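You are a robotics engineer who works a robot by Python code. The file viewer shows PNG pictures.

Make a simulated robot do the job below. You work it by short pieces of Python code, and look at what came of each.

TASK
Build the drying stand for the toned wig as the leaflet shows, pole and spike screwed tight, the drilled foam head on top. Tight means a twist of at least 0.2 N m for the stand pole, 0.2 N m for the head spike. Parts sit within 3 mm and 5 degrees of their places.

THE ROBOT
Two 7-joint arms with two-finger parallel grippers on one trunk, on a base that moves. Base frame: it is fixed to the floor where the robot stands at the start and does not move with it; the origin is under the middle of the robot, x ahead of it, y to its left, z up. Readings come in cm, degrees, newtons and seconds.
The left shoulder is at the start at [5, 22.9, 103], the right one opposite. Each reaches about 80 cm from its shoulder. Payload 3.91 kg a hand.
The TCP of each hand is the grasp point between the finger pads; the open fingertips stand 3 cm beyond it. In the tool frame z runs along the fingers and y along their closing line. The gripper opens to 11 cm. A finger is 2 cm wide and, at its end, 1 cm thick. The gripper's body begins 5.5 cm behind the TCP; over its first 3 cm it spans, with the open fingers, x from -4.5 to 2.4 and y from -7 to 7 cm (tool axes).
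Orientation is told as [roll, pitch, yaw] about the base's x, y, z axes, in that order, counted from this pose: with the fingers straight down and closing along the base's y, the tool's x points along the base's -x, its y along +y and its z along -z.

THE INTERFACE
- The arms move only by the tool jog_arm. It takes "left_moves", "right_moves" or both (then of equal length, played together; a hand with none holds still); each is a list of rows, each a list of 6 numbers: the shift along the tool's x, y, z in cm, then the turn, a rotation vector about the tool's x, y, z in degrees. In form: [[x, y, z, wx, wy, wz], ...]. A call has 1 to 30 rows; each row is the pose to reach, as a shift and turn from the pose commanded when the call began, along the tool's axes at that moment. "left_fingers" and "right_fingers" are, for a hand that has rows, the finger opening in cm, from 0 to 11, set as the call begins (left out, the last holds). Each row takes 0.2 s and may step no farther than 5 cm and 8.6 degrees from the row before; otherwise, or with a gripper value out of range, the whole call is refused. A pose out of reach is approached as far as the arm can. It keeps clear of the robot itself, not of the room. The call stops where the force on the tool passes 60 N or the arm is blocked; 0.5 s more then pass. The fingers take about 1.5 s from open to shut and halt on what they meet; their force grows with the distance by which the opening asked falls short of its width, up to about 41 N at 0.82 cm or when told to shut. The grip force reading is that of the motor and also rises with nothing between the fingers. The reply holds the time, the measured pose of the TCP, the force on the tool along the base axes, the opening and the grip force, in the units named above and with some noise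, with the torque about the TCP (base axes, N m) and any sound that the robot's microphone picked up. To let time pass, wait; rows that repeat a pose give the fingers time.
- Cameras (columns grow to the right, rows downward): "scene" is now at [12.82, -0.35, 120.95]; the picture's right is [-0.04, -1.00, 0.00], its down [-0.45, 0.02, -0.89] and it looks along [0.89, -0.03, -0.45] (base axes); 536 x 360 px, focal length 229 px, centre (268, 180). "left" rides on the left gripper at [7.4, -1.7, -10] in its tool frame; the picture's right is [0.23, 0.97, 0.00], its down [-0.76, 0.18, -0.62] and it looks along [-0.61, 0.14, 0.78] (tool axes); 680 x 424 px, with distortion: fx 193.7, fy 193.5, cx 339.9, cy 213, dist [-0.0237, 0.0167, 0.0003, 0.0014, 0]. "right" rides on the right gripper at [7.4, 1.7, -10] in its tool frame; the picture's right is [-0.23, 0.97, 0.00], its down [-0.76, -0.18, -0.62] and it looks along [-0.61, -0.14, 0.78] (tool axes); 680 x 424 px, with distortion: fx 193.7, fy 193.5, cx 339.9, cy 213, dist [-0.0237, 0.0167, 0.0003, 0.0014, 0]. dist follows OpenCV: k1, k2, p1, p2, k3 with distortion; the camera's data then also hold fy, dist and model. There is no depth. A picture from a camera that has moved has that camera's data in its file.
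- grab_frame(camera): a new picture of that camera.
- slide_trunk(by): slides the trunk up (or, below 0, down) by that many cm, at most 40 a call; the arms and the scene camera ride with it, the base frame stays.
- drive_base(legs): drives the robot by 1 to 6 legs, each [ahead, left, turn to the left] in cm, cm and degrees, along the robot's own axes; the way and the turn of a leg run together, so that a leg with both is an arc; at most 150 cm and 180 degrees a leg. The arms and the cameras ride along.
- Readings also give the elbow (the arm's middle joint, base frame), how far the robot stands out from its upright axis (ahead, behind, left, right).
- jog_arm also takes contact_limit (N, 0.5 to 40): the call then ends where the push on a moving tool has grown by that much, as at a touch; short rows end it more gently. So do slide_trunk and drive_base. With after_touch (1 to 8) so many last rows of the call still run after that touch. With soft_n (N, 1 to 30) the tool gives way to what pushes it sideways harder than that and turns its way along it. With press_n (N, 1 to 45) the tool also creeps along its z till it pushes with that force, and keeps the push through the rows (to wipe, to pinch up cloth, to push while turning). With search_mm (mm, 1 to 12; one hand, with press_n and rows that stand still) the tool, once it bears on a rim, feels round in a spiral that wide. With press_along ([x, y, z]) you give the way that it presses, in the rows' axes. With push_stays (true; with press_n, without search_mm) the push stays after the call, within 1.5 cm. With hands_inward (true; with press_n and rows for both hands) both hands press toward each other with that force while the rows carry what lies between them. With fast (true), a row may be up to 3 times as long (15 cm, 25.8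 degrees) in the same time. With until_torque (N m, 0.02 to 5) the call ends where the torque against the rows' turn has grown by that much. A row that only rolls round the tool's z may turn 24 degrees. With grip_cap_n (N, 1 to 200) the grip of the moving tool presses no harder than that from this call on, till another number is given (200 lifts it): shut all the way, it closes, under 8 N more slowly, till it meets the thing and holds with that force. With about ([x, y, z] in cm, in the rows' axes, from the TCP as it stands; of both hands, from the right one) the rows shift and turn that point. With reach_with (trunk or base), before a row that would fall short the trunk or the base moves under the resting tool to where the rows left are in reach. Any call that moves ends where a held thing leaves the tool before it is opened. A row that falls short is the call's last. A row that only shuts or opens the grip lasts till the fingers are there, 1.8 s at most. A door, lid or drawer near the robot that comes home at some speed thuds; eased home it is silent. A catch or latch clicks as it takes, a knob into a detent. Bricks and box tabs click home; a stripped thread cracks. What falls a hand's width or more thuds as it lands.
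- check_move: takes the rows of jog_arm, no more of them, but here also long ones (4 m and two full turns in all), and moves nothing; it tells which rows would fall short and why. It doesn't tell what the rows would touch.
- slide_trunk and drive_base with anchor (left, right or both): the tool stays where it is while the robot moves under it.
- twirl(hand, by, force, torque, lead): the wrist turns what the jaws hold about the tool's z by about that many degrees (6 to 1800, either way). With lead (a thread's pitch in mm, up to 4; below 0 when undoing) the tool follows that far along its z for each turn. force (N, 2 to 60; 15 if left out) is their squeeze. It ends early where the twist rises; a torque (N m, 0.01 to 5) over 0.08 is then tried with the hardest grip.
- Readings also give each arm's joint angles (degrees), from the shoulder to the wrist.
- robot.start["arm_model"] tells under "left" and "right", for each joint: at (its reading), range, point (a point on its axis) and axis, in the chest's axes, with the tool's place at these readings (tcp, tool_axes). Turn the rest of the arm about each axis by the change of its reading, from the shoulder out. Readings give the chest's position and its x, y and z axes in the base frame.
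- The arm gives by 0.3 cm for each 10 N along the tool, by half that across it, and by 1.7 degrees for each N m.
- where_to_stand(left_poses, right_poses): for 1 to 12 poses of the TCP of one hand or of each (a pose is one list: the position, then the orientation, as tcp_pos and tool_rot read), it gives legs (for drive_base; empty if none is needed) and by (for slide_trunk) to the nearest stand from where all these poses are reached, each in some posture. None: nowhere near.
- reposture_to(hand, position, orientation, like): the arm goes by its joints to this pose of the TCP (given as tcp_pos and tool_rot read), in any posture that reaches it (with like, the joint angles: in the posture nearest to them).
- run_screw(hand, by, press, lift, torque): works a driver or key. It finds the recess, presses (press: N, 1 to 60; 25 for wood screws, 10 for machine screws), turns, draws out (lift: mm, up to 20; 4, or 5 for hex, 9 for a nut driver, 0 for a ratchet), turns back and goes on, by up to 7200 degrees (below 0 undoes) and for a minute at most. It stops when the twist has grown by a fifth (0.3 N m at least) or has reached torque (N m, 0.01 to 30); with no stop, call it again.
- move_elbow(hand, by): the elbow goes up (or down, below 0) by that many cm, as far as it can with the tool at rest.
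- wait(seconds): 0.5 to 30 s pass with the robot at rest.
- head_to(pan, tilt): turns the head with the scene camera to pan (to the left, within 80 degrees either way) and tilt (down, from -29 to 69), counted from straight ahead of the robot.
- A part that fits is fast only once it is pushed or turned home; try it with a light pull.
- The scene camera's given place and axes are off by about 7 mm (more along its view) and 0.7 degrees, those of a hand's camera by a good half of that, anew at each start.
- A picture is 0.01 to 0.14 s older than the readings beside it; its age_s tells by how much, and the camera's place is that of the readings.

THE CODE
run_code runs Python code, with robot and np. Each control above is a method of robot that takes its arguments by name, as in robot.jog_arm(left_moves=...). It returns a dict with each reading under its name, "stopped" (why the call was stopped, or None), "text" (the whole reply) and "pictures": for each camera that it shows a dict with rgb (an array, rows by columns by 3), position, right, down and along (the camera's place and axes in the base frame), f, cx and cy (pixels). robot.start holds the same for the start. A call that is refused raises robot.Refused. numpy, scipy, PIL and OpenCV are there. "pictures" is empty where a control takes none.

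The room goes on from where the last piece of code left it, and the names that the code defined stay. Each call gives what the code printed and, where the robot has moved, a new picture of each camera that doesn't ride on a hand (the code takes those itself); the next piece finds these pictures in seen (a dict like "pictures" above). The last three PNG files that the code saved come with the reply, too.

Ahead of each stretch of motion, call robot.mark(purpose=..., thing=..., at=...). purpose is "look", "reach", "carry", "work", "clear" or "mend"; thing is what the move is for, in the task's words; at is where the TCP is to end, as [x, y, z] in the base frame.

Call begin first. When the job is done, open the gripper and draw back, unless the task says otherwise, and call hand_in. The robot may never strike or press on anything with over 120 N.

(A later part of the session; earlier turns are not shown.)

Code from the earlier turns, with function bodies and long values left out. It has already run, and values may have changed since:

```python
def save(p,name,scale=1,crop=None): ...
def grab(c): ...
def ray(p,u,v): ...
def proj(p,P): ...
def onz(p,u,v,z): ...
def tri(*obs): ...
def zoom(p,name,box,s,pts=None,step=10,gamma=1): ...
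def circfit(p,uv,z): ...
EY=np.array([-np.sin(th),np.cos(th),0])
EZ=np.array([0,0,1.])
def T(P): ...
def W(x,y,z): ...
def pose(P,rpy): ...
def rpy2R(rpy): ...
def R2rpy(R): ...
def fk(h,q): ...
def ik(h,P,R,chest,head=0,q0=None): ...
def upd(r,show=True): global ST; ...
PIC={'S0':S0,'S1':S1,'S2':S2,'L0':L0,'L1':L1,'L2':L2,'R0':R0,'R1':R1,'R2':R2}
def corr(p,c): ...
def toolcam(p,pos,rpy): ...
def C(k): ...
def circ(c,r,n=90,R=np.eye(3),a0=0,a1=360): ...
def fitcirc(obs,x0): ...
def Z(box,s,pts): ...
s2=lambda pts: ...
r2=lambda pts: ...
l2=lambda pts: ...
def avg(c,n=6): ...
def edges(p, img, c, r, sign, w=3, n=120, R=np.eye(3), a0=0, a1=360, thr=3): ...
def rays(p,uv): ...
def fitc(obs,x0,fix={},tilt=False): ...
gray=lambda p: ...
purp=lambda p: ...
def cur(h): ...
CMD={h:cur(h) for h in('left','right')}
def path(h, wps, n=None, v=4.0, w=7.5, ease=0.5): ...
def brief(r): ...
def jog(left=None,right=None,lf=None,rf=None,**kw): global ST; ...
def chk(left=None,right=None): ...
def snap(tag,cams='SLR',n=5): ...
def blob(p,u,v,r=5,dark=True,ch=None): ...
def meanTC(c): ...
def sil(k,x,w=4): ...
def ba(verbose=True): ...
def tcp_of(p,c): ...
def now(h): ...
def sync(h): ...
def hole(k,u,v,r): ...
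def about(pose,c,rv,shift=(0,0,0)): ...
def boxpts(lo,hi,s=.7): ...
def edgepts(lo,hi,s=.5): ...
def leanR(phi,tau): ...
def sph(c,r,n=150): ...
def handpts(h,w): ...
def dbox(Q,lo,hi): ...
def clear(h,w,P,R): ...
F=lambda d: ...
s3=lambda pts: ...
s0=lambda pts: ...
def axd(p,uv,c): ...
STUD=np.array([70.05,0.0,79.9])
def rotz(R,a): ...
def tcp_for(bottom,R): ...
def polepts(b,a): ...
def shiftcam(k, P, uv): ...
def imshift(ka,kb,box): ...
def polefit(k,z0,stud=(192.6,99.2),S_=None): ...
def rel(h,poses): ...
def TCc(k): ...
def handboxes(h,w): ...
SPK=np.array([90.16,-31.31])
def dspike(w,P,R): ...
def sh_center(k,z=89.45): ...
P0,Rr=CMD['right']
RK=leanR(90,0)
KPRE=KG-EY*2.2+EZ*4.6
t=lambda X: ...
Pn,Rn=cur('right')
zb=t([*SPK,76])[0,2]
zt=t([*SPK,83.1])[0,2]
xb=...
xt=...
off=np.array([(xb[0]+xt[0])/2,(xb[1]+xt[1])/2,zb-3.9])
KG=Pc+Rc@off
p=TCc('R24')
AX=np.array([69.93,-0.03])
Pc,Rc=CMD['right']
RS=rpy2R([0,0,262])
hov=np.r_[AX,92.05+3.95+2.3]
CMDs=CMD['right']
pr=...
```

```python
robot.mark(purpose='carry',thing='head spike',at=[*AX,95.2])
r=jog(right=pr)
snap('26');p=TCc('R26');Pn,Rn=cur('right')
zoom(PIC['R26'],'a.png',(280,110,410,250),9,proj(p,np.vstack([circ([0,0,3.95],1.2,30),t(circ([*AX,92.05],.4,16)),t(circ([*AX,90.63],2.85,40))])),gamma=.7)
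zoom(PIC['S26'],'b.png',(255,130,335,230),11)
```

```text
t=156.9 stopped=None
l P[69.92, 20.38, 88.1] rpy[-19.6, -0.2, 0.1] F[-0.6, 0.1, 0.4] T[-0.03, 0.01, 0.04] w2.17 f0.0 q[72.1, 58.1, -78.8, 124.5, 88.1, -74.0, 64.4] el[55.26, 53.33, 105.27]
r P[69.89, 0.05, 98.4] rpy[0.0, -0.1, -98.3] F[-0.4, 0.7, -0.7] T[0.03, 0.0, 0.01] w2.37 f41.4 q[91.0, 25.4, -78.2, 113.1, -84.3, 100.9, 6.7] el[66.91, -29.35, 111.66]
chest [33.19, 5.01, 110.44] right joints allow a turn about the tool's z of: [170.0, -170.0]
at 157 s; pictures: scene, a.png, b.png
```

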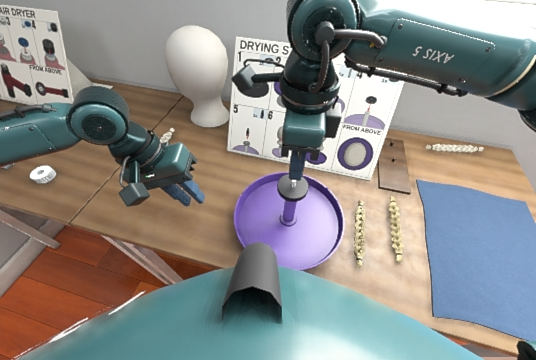

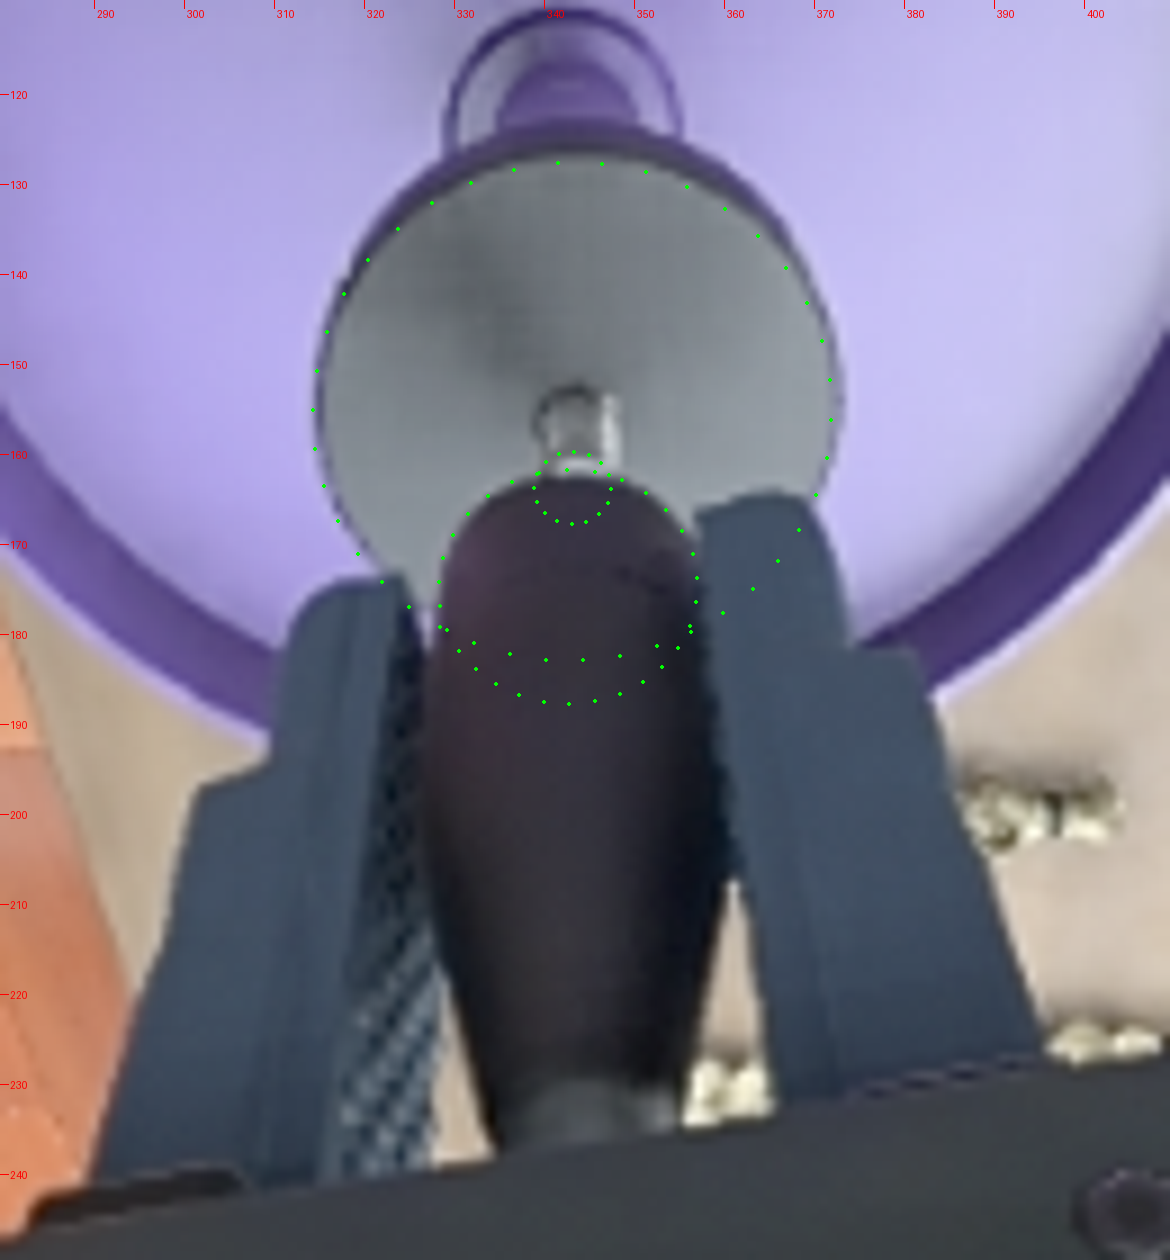

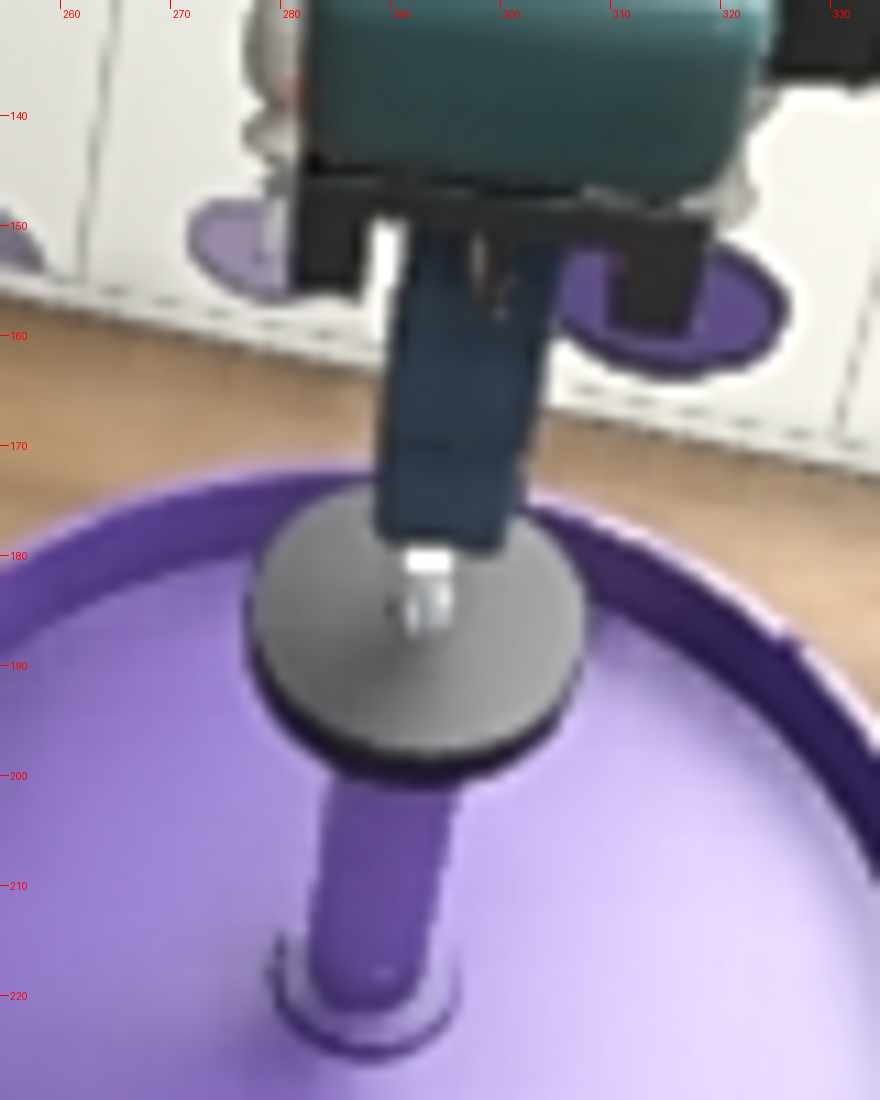

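```python
Pc,Rc=CMD['right'];A=Pc+[.05,-.05,0]
rows=[(A-EZ*z,Rc) for z in [.5,1.0,1.5,1.9,2.15,2.4,2.65,2.9,3.15,3.4,3.65,3.9]]
r=jog(right=rows,contact_limit=4)
snap('27');p=TCc('R27');Pn,Rn=cur('right')
zoom(PIC['R27'],'a.png',(280,110,410,250),8,proj(p,np.vstack([circ([0,0,3.95],1.2,30),t(circ([*AX,90.63],2.85,40))])),gamma=.7)
zoom(PIC['L27'],'b.png',(0,40,140,160),8)
```

```text
t=158.8 stopped=stopped in row 7 (right hand): the force on the tool changed by as much as was asked; the commanded pose now lies on the row's line, as far along as the tool got
l P[69.92, 20.39, 88.09] rpy[-19.6, -0.2, 0.1] F[0.1, -0.6, -0.2] T[0.02, -0.02, 0.01] w2.17 f0.1 q[72.1, 58.1, -78.8, 124.5, 88.2, -74.0, 64.4] el[55.42, 53.33, 105.28]
r P[69.87, -0.05, 96.1] rpy[0.1, -0.3, -98.4] F[0.0, -0.4, 0.9] T[-0.01, 0.0, 0.01] w2.37 f40.8 q[88.9, 25.7, -80.0, 113.8, -87.1, 99.4, 6.7] el[66.96, -29.54, 110.32]
chest [33.19, 5.03, 110.44] right joints allow a turn about the tool's z of: [160.0, -170.0] | stopped in row 7 (right hand): the force on the tool changed by as much as was asked; the commanded pose now lies on the row's line, as far along as the tool got
at 159 s; pictures: scene, a.png, b.png
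```

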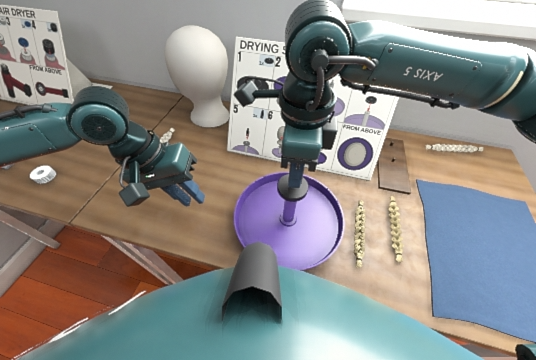

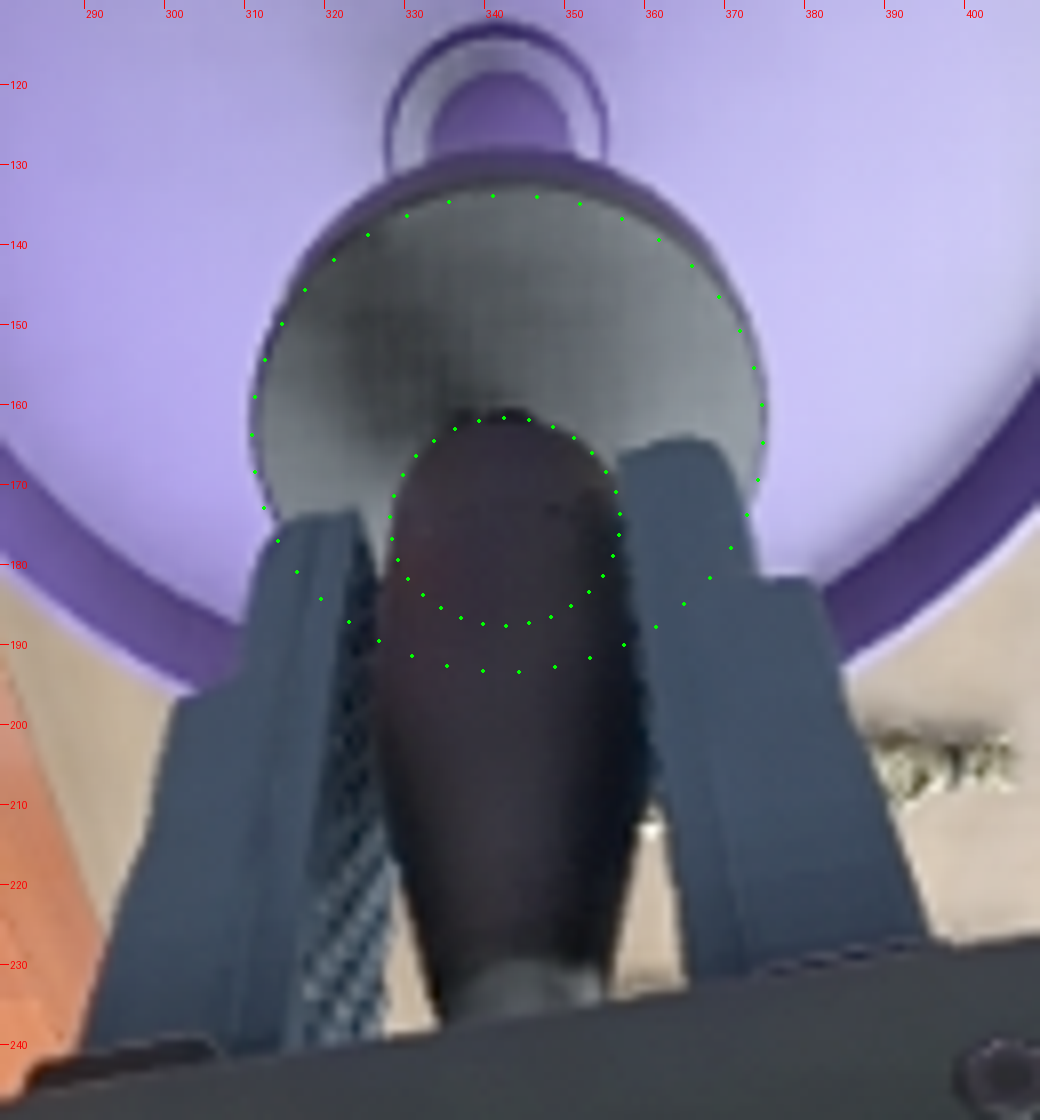

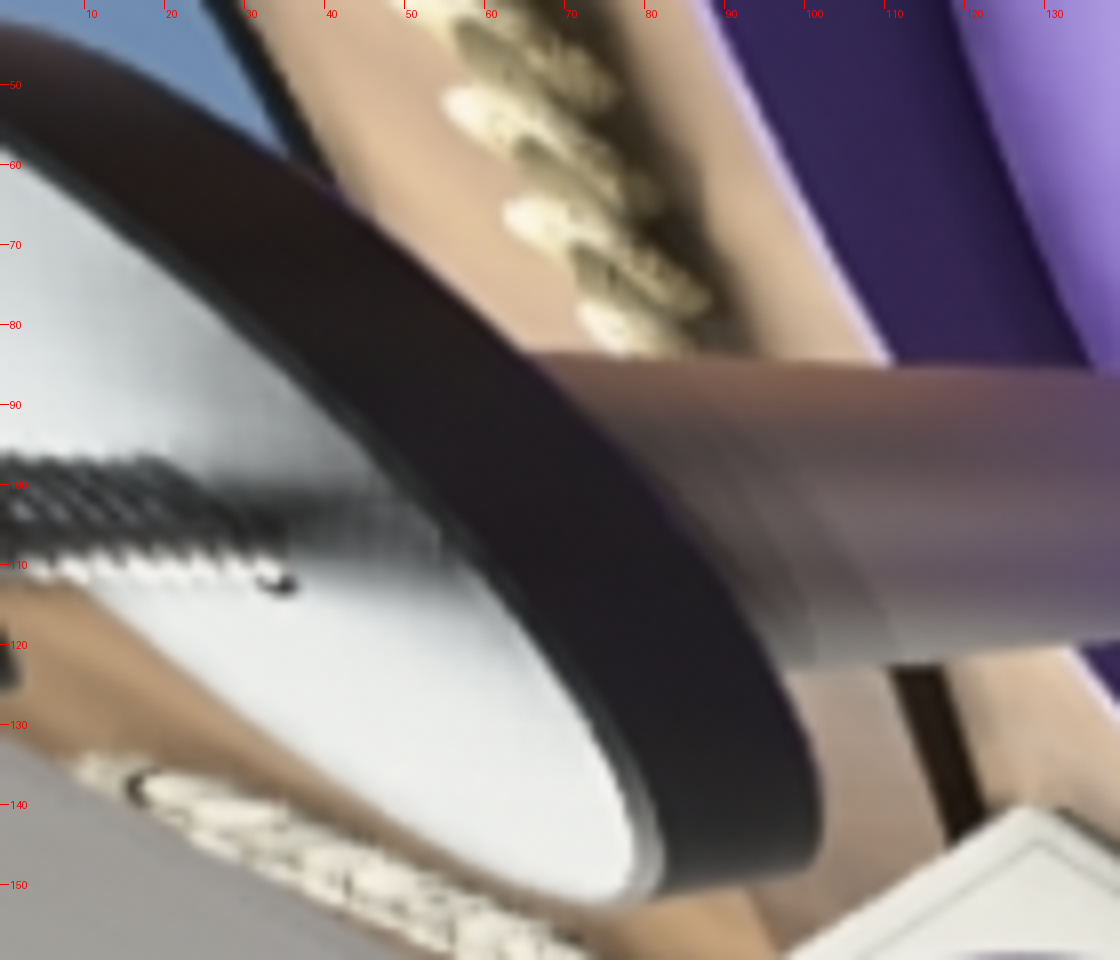

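```python
CMD['right']=cur('right')
r=jog(right=[CMD['right']]*2,press_n=6,search_mm=3)
snap('28');p=TCc('R28');Pn,Rn=cur('right')
zoom(PIC['R28'],'a.png',(280,110,410,250),8,proj(p,np.vstack([circ([0,0,3.95],1.2,30),t(circ([*AX,90.63],2.85,40))])),gamma=.7)
zoom(PIC['L28'],'b.png',(0,40,140,160),8)
```

```text
t=162.8 stopped=stopped in row 2 (right hand): it sank and bears again, or is held from two sides; the commanded pose is now the measured one
l P[69.92, 20.39, 88.1] rpy[-19.6, -0.2, 0.1] F[-0.2, -0.2, 0.4] T[-0.05, 0.01, 0.0] w2.17 f0.0 q[72.1, 58.1, -78.8, 124.6, 88.2, -74.0, 64.4] el[55.42, 53.33, 105.28]
r P[69.98, 0.15, 95.22] rpy[0.0, 0.0, -98.4] F[0.0, -0.2, 0.7] T[0.05, -0.06, 0.0] w2.37 f40.9 q[87.9, 25.7, -80.7, 113.8, -88.3, 98.5, 6.5] el[67.1, -29.51, 109.9]
chest [33.19, 5.03, 110.43] left_mean force: [0.03, 0.12, 0.0] | right_mean force: [0.34, -0.14, 4.21] | right joints allow a turn about the tool's z of: [160.0, -170.0] | the right tool went since the first touch: [0.1, 0.1, -0.91] | stopped in row 2 (right hand): it sank and bears again, or is held from two sides; the commanded pose is now the measured one
at 163 s; pictures: scene, a.png, b.png
```

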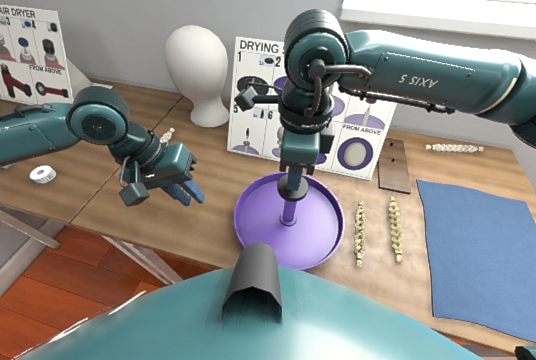

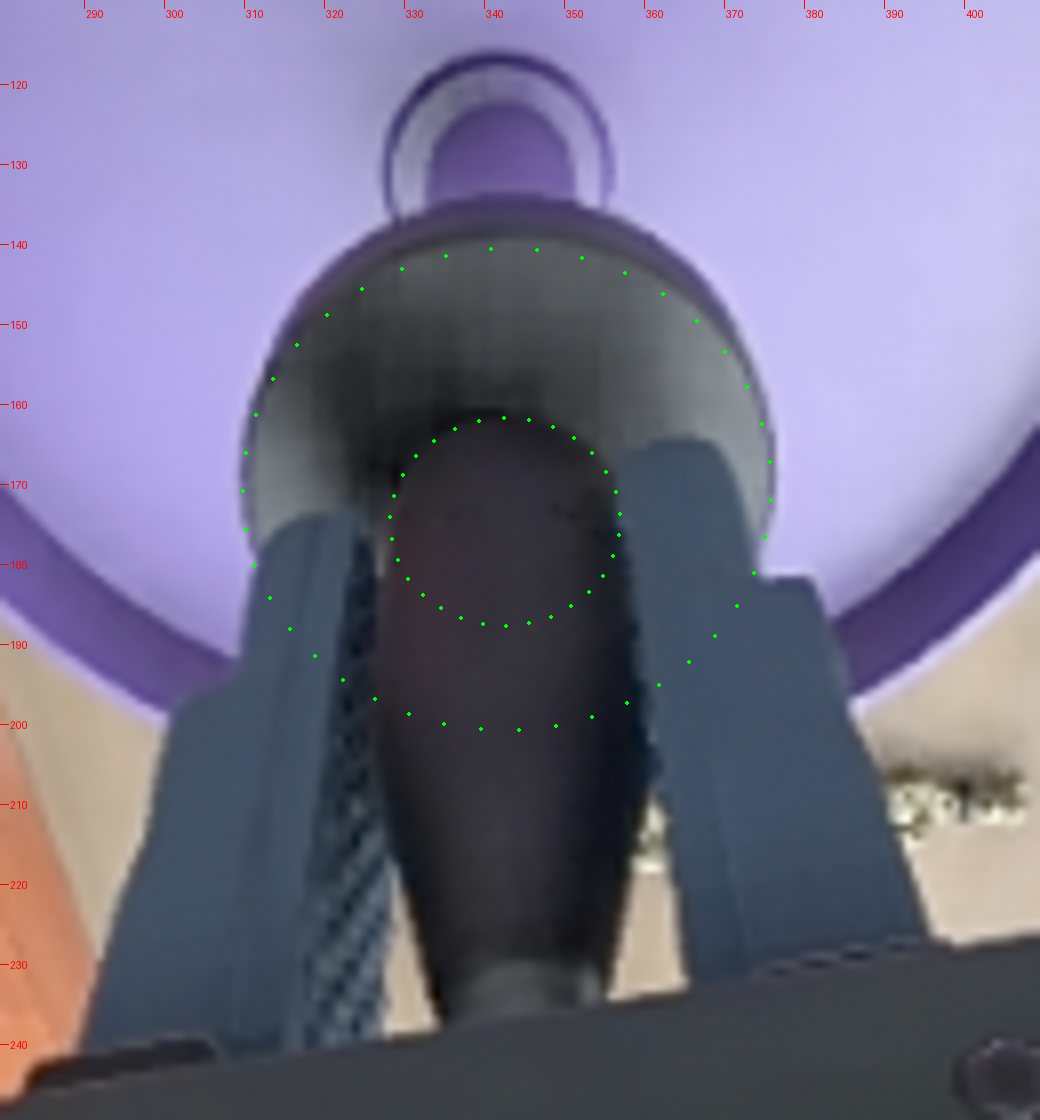

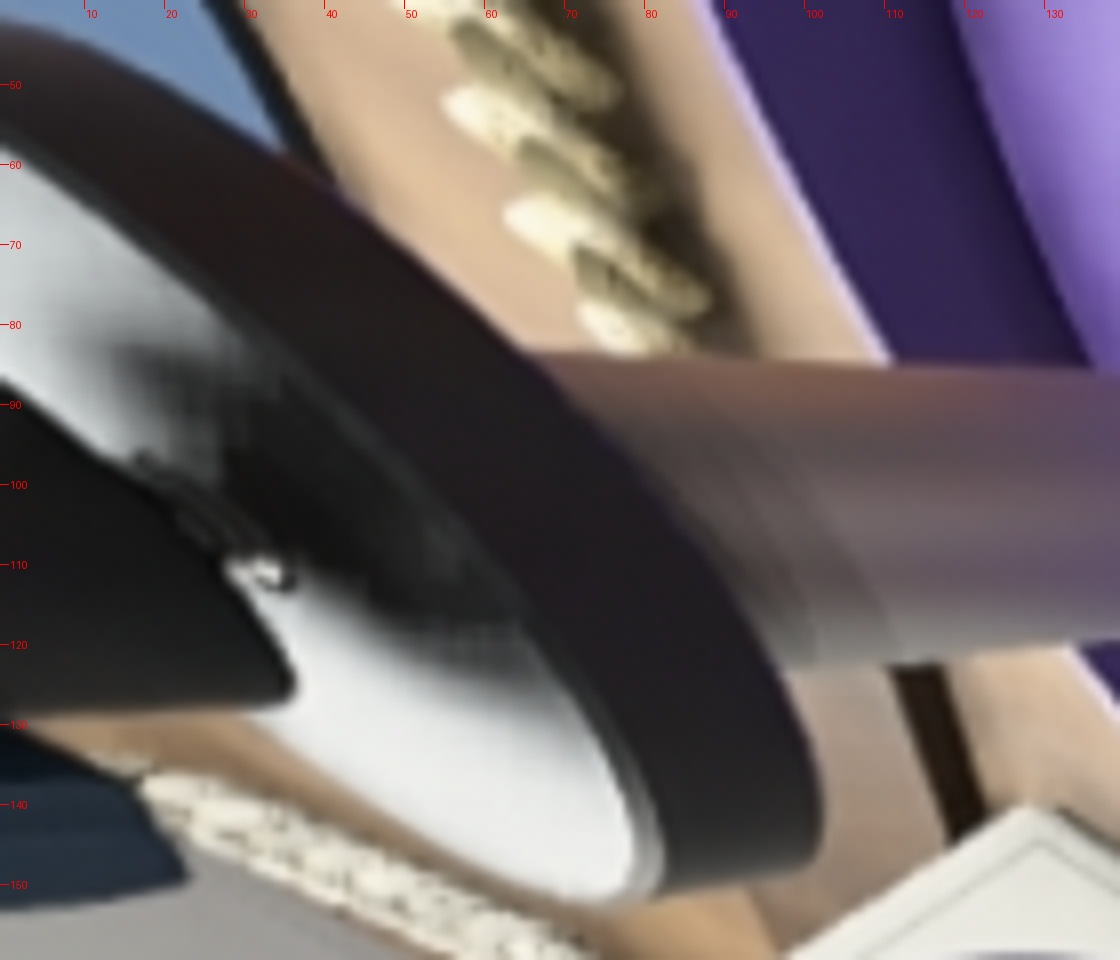

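```python
robot.mark(purpose='work',thing='head spike',at=[69.98,0.1,94.6])
r=robot.twirl(hand='right',by=1800,force=15,torque=.3,lead=1.25);ST=r;brief(r)
CMD['right']=cur('right')
snap('29')
zoom(PIC['L29'],'b.png',(0,40,140,160),8);zoom(PIC['R29'],'a.png',(280,110,410,250),8,gamma=.7)
```

```text
t=221.1 stopped=None
l P[69.92, 20.39, 88.1] rpy[-19.6, -0.2, 0.1] F[0.6, 1.0, 0.5] T[-0.01, 0.0, 0.03] w2.17 f0.0 q[72.1, 58.1, -78.8, 124.5, 88.1, -74.0, 64.4] el[55.42, 53.33, 105.28]
r P[69.96, 0.08, 94.87] rpy[0.0, 0.5, 120.8] F[-0.1, 0.6, -1.1] T[0.01, 0.01, 0.0] w3.84 f0.0 q[81.7, 24.5, -74.8, 114.1, -92.7, 104.2, 147.6] el[66.98, -28.76, 106.83]
chest [33.19, 5.03, 110.44] left_mean force: [0.07, -0.13, 0.08] | right_mean force: [0.13, 0.05, 0.11] | fingers rolled: 1040.0 | strokes: 7
at 221 s; pictures: scene, b.png, a.png
```

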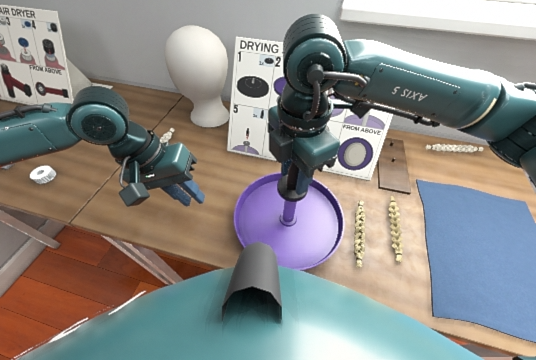

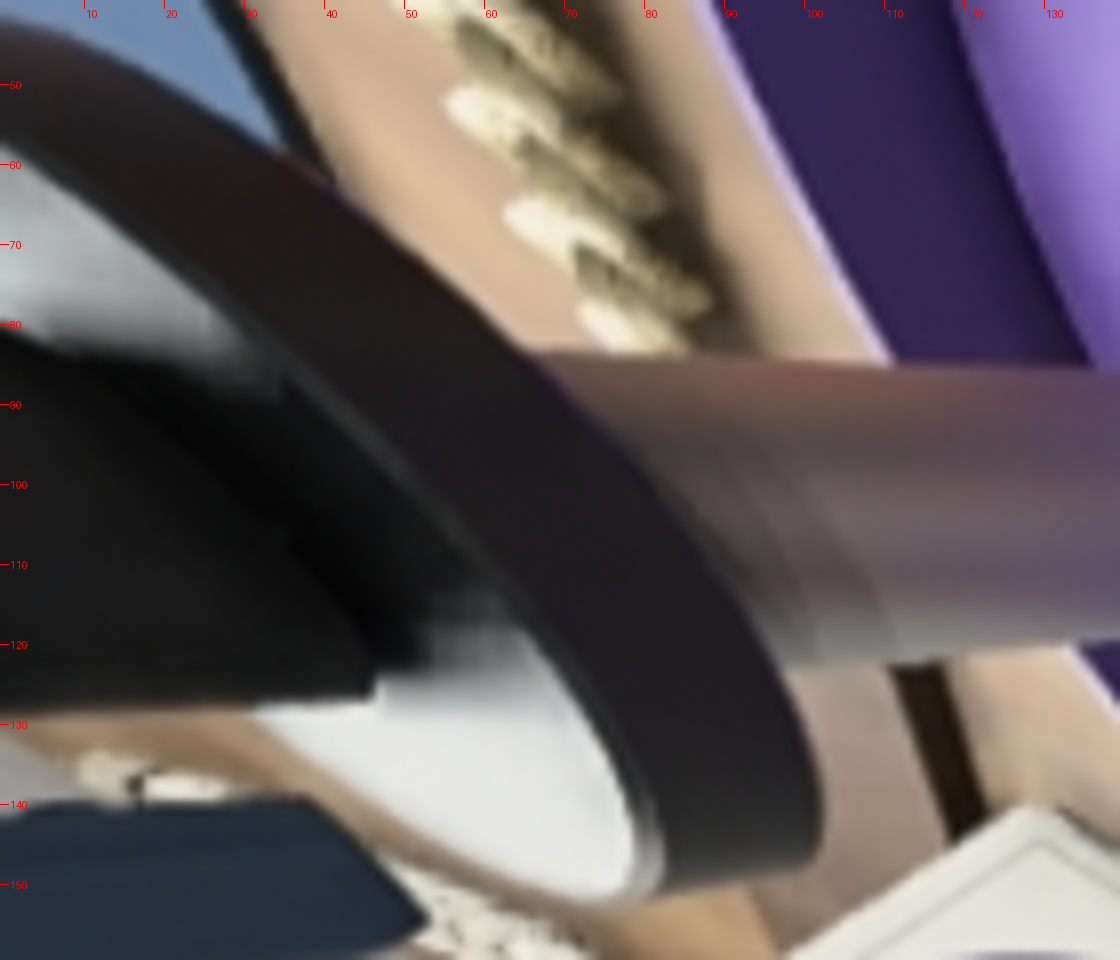

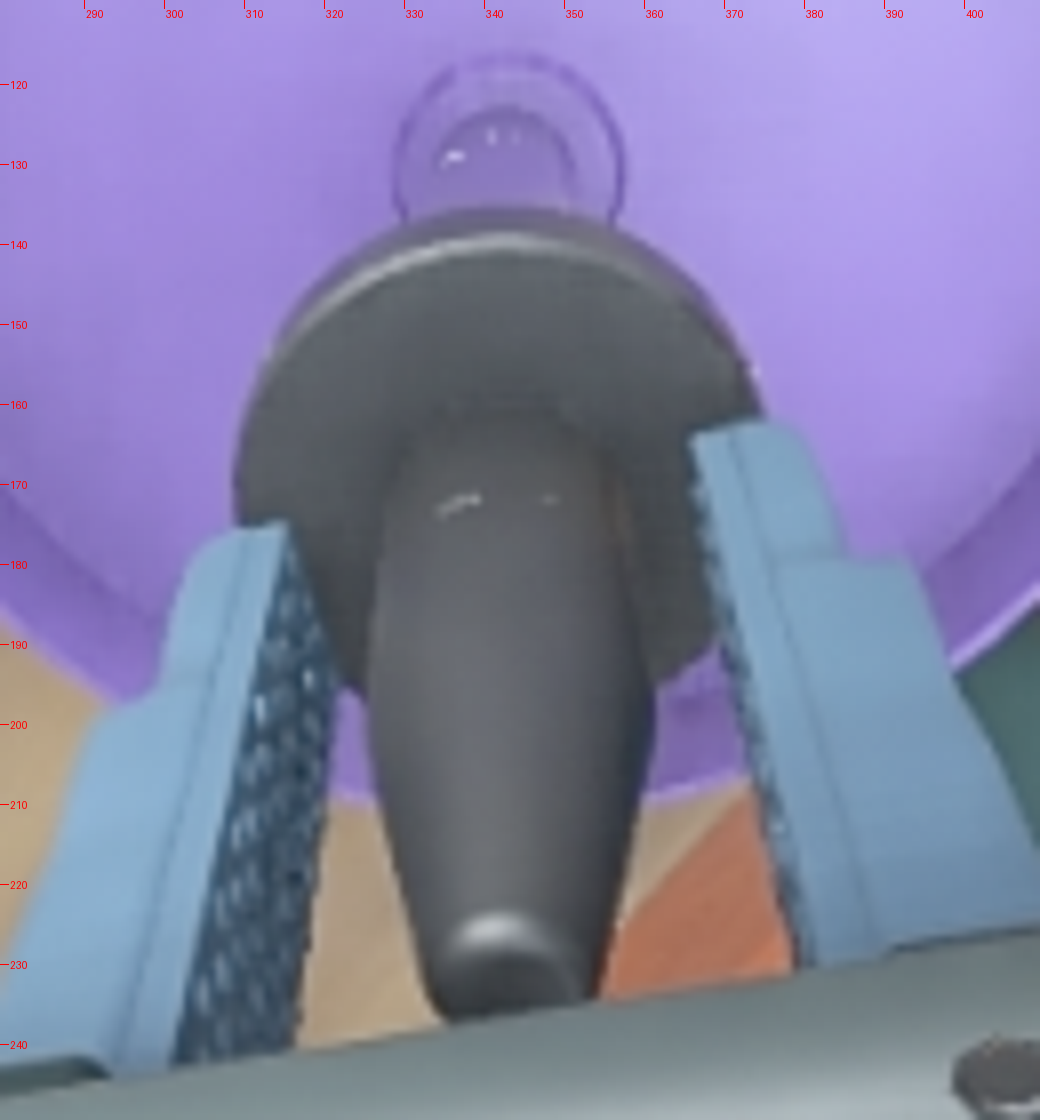

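```python
r=robot.twirl(hand='right',by=1000,force=15,torque=.3,lead=1.25);ST=r;brief(r)
CMD['right']=cur('right')
snap('30')
zoom(PIC['L30'],'b.png',(0,40,140,160),8,gamma=.7);zoom(PIC['R30'],'a.png',(280,110,410,250),8,gamma=.7)
```

```text
t=264.6 stopped=the twist at the wrist rose to the torque asked for
l P[69.92, 20.39, 88.1] rpy[-19.6, -0.2, 0.1] F[0.3, -0.2, -0.6] T[0.05, 0.01, -0.01] w2.17 f0.1 q[72.1, 58.1, -78.8, 124.5, 88.1, -74.0, 64.4] el[55.42, 53.33, 105.28]
r P[70.1, -0.03, 94.75] rpy[0.5, 0.3, -120.7] F[-0.4, 0.5, -0.1] T[0.01, 0.03, -0.01] w3.81 f0.1 q[82.2, 25.0, -75.7, 114.4, -92.5, 102.9, 28.9] el[67.01, -29.28, 107.05]
chest [33.19, 5.03, 110.44] left_mean force: [-0.11, 0.0, -0.06] | right_mean force: [-0.25, -0.04, 0.09] | fingers rolled: 415.0 | strokes: 5 | stopped: the twist at the wrist rose to the torque asked for
at 265 s; pictures: scene, b.png, a.png
```

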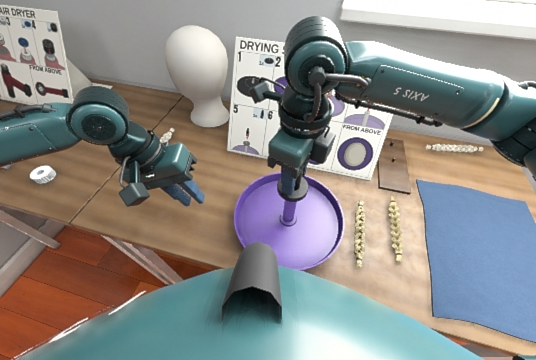

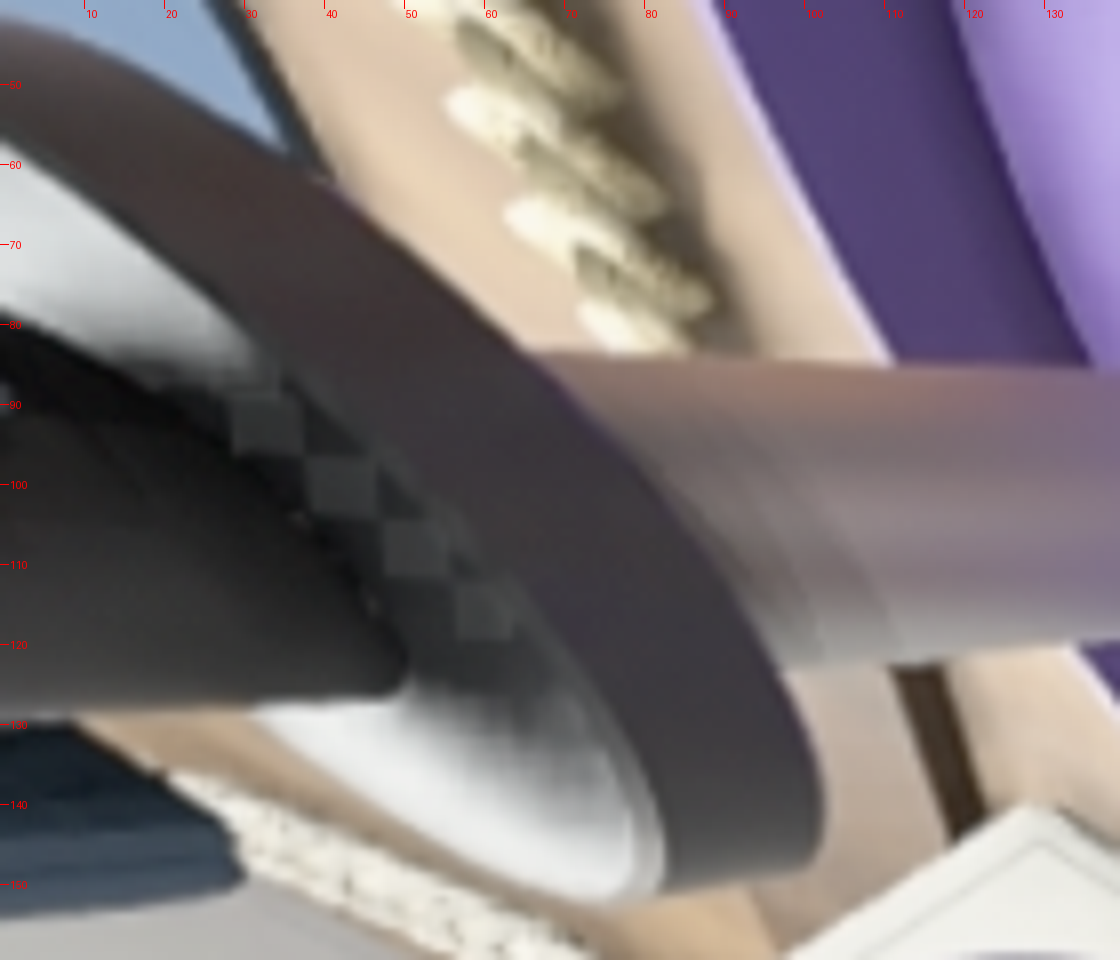

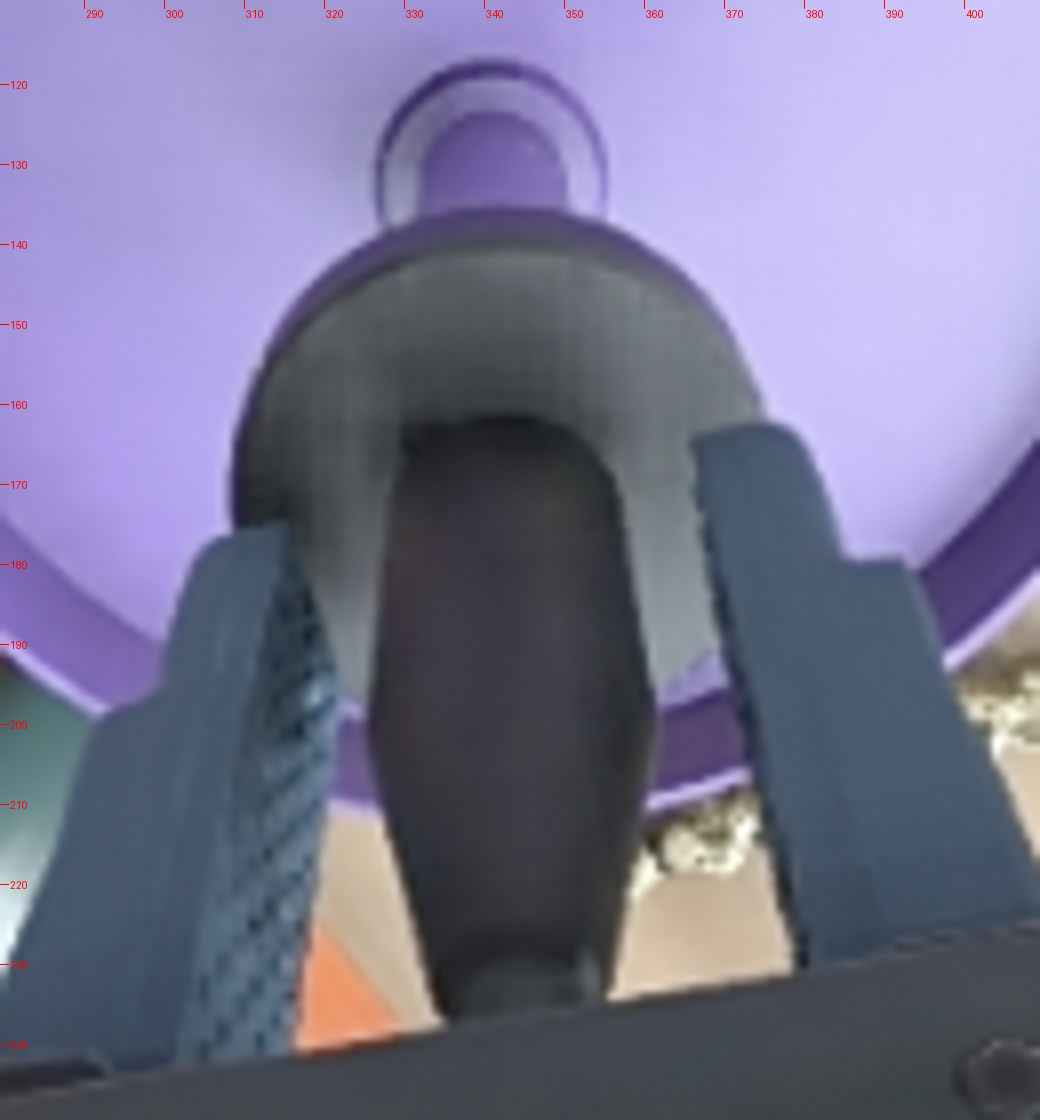

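```python
pL,_=shiftcam('L30',STUD,[192.6,99.0])
x,e=fitc([(pL,Z((0,40),8,[(0,147),(200,285),(400,470),(550,650),(640,800),(660,870),(620,903),(500,872),(350,780),(260,708)]))],[70,0,90.6,2.8],fix={3:2.8});print('disc top',x,e)
print('spike bottom',fitc([(pL,Z((0,40),8,[(405,680),(408,660),(380,607),(300,517),(385,697)]))],[*x[:3],1.2],fix={0:x[0],1:x[1],3:1.2}))
save(PIC['R21'],'a.png',2);save(PIC['R30'],'b.png',2);save(PIC['R23'],'c.png',2)
```

```text
disc top [ 7.0205e+01 -3.7000e-02  9.0597e+01  2.8000e+00  0.0000e+00  0.0000e+00] 0.025
spike bottom (array([ 7.0205e+01, -3.7000e-02,  9.0679e+01,  1.2000e+00,  0.0000e+00,
        0.0000e+00]), np.float64(0.064))
at 265 s; pictures: a.png, b.png, c.png
```

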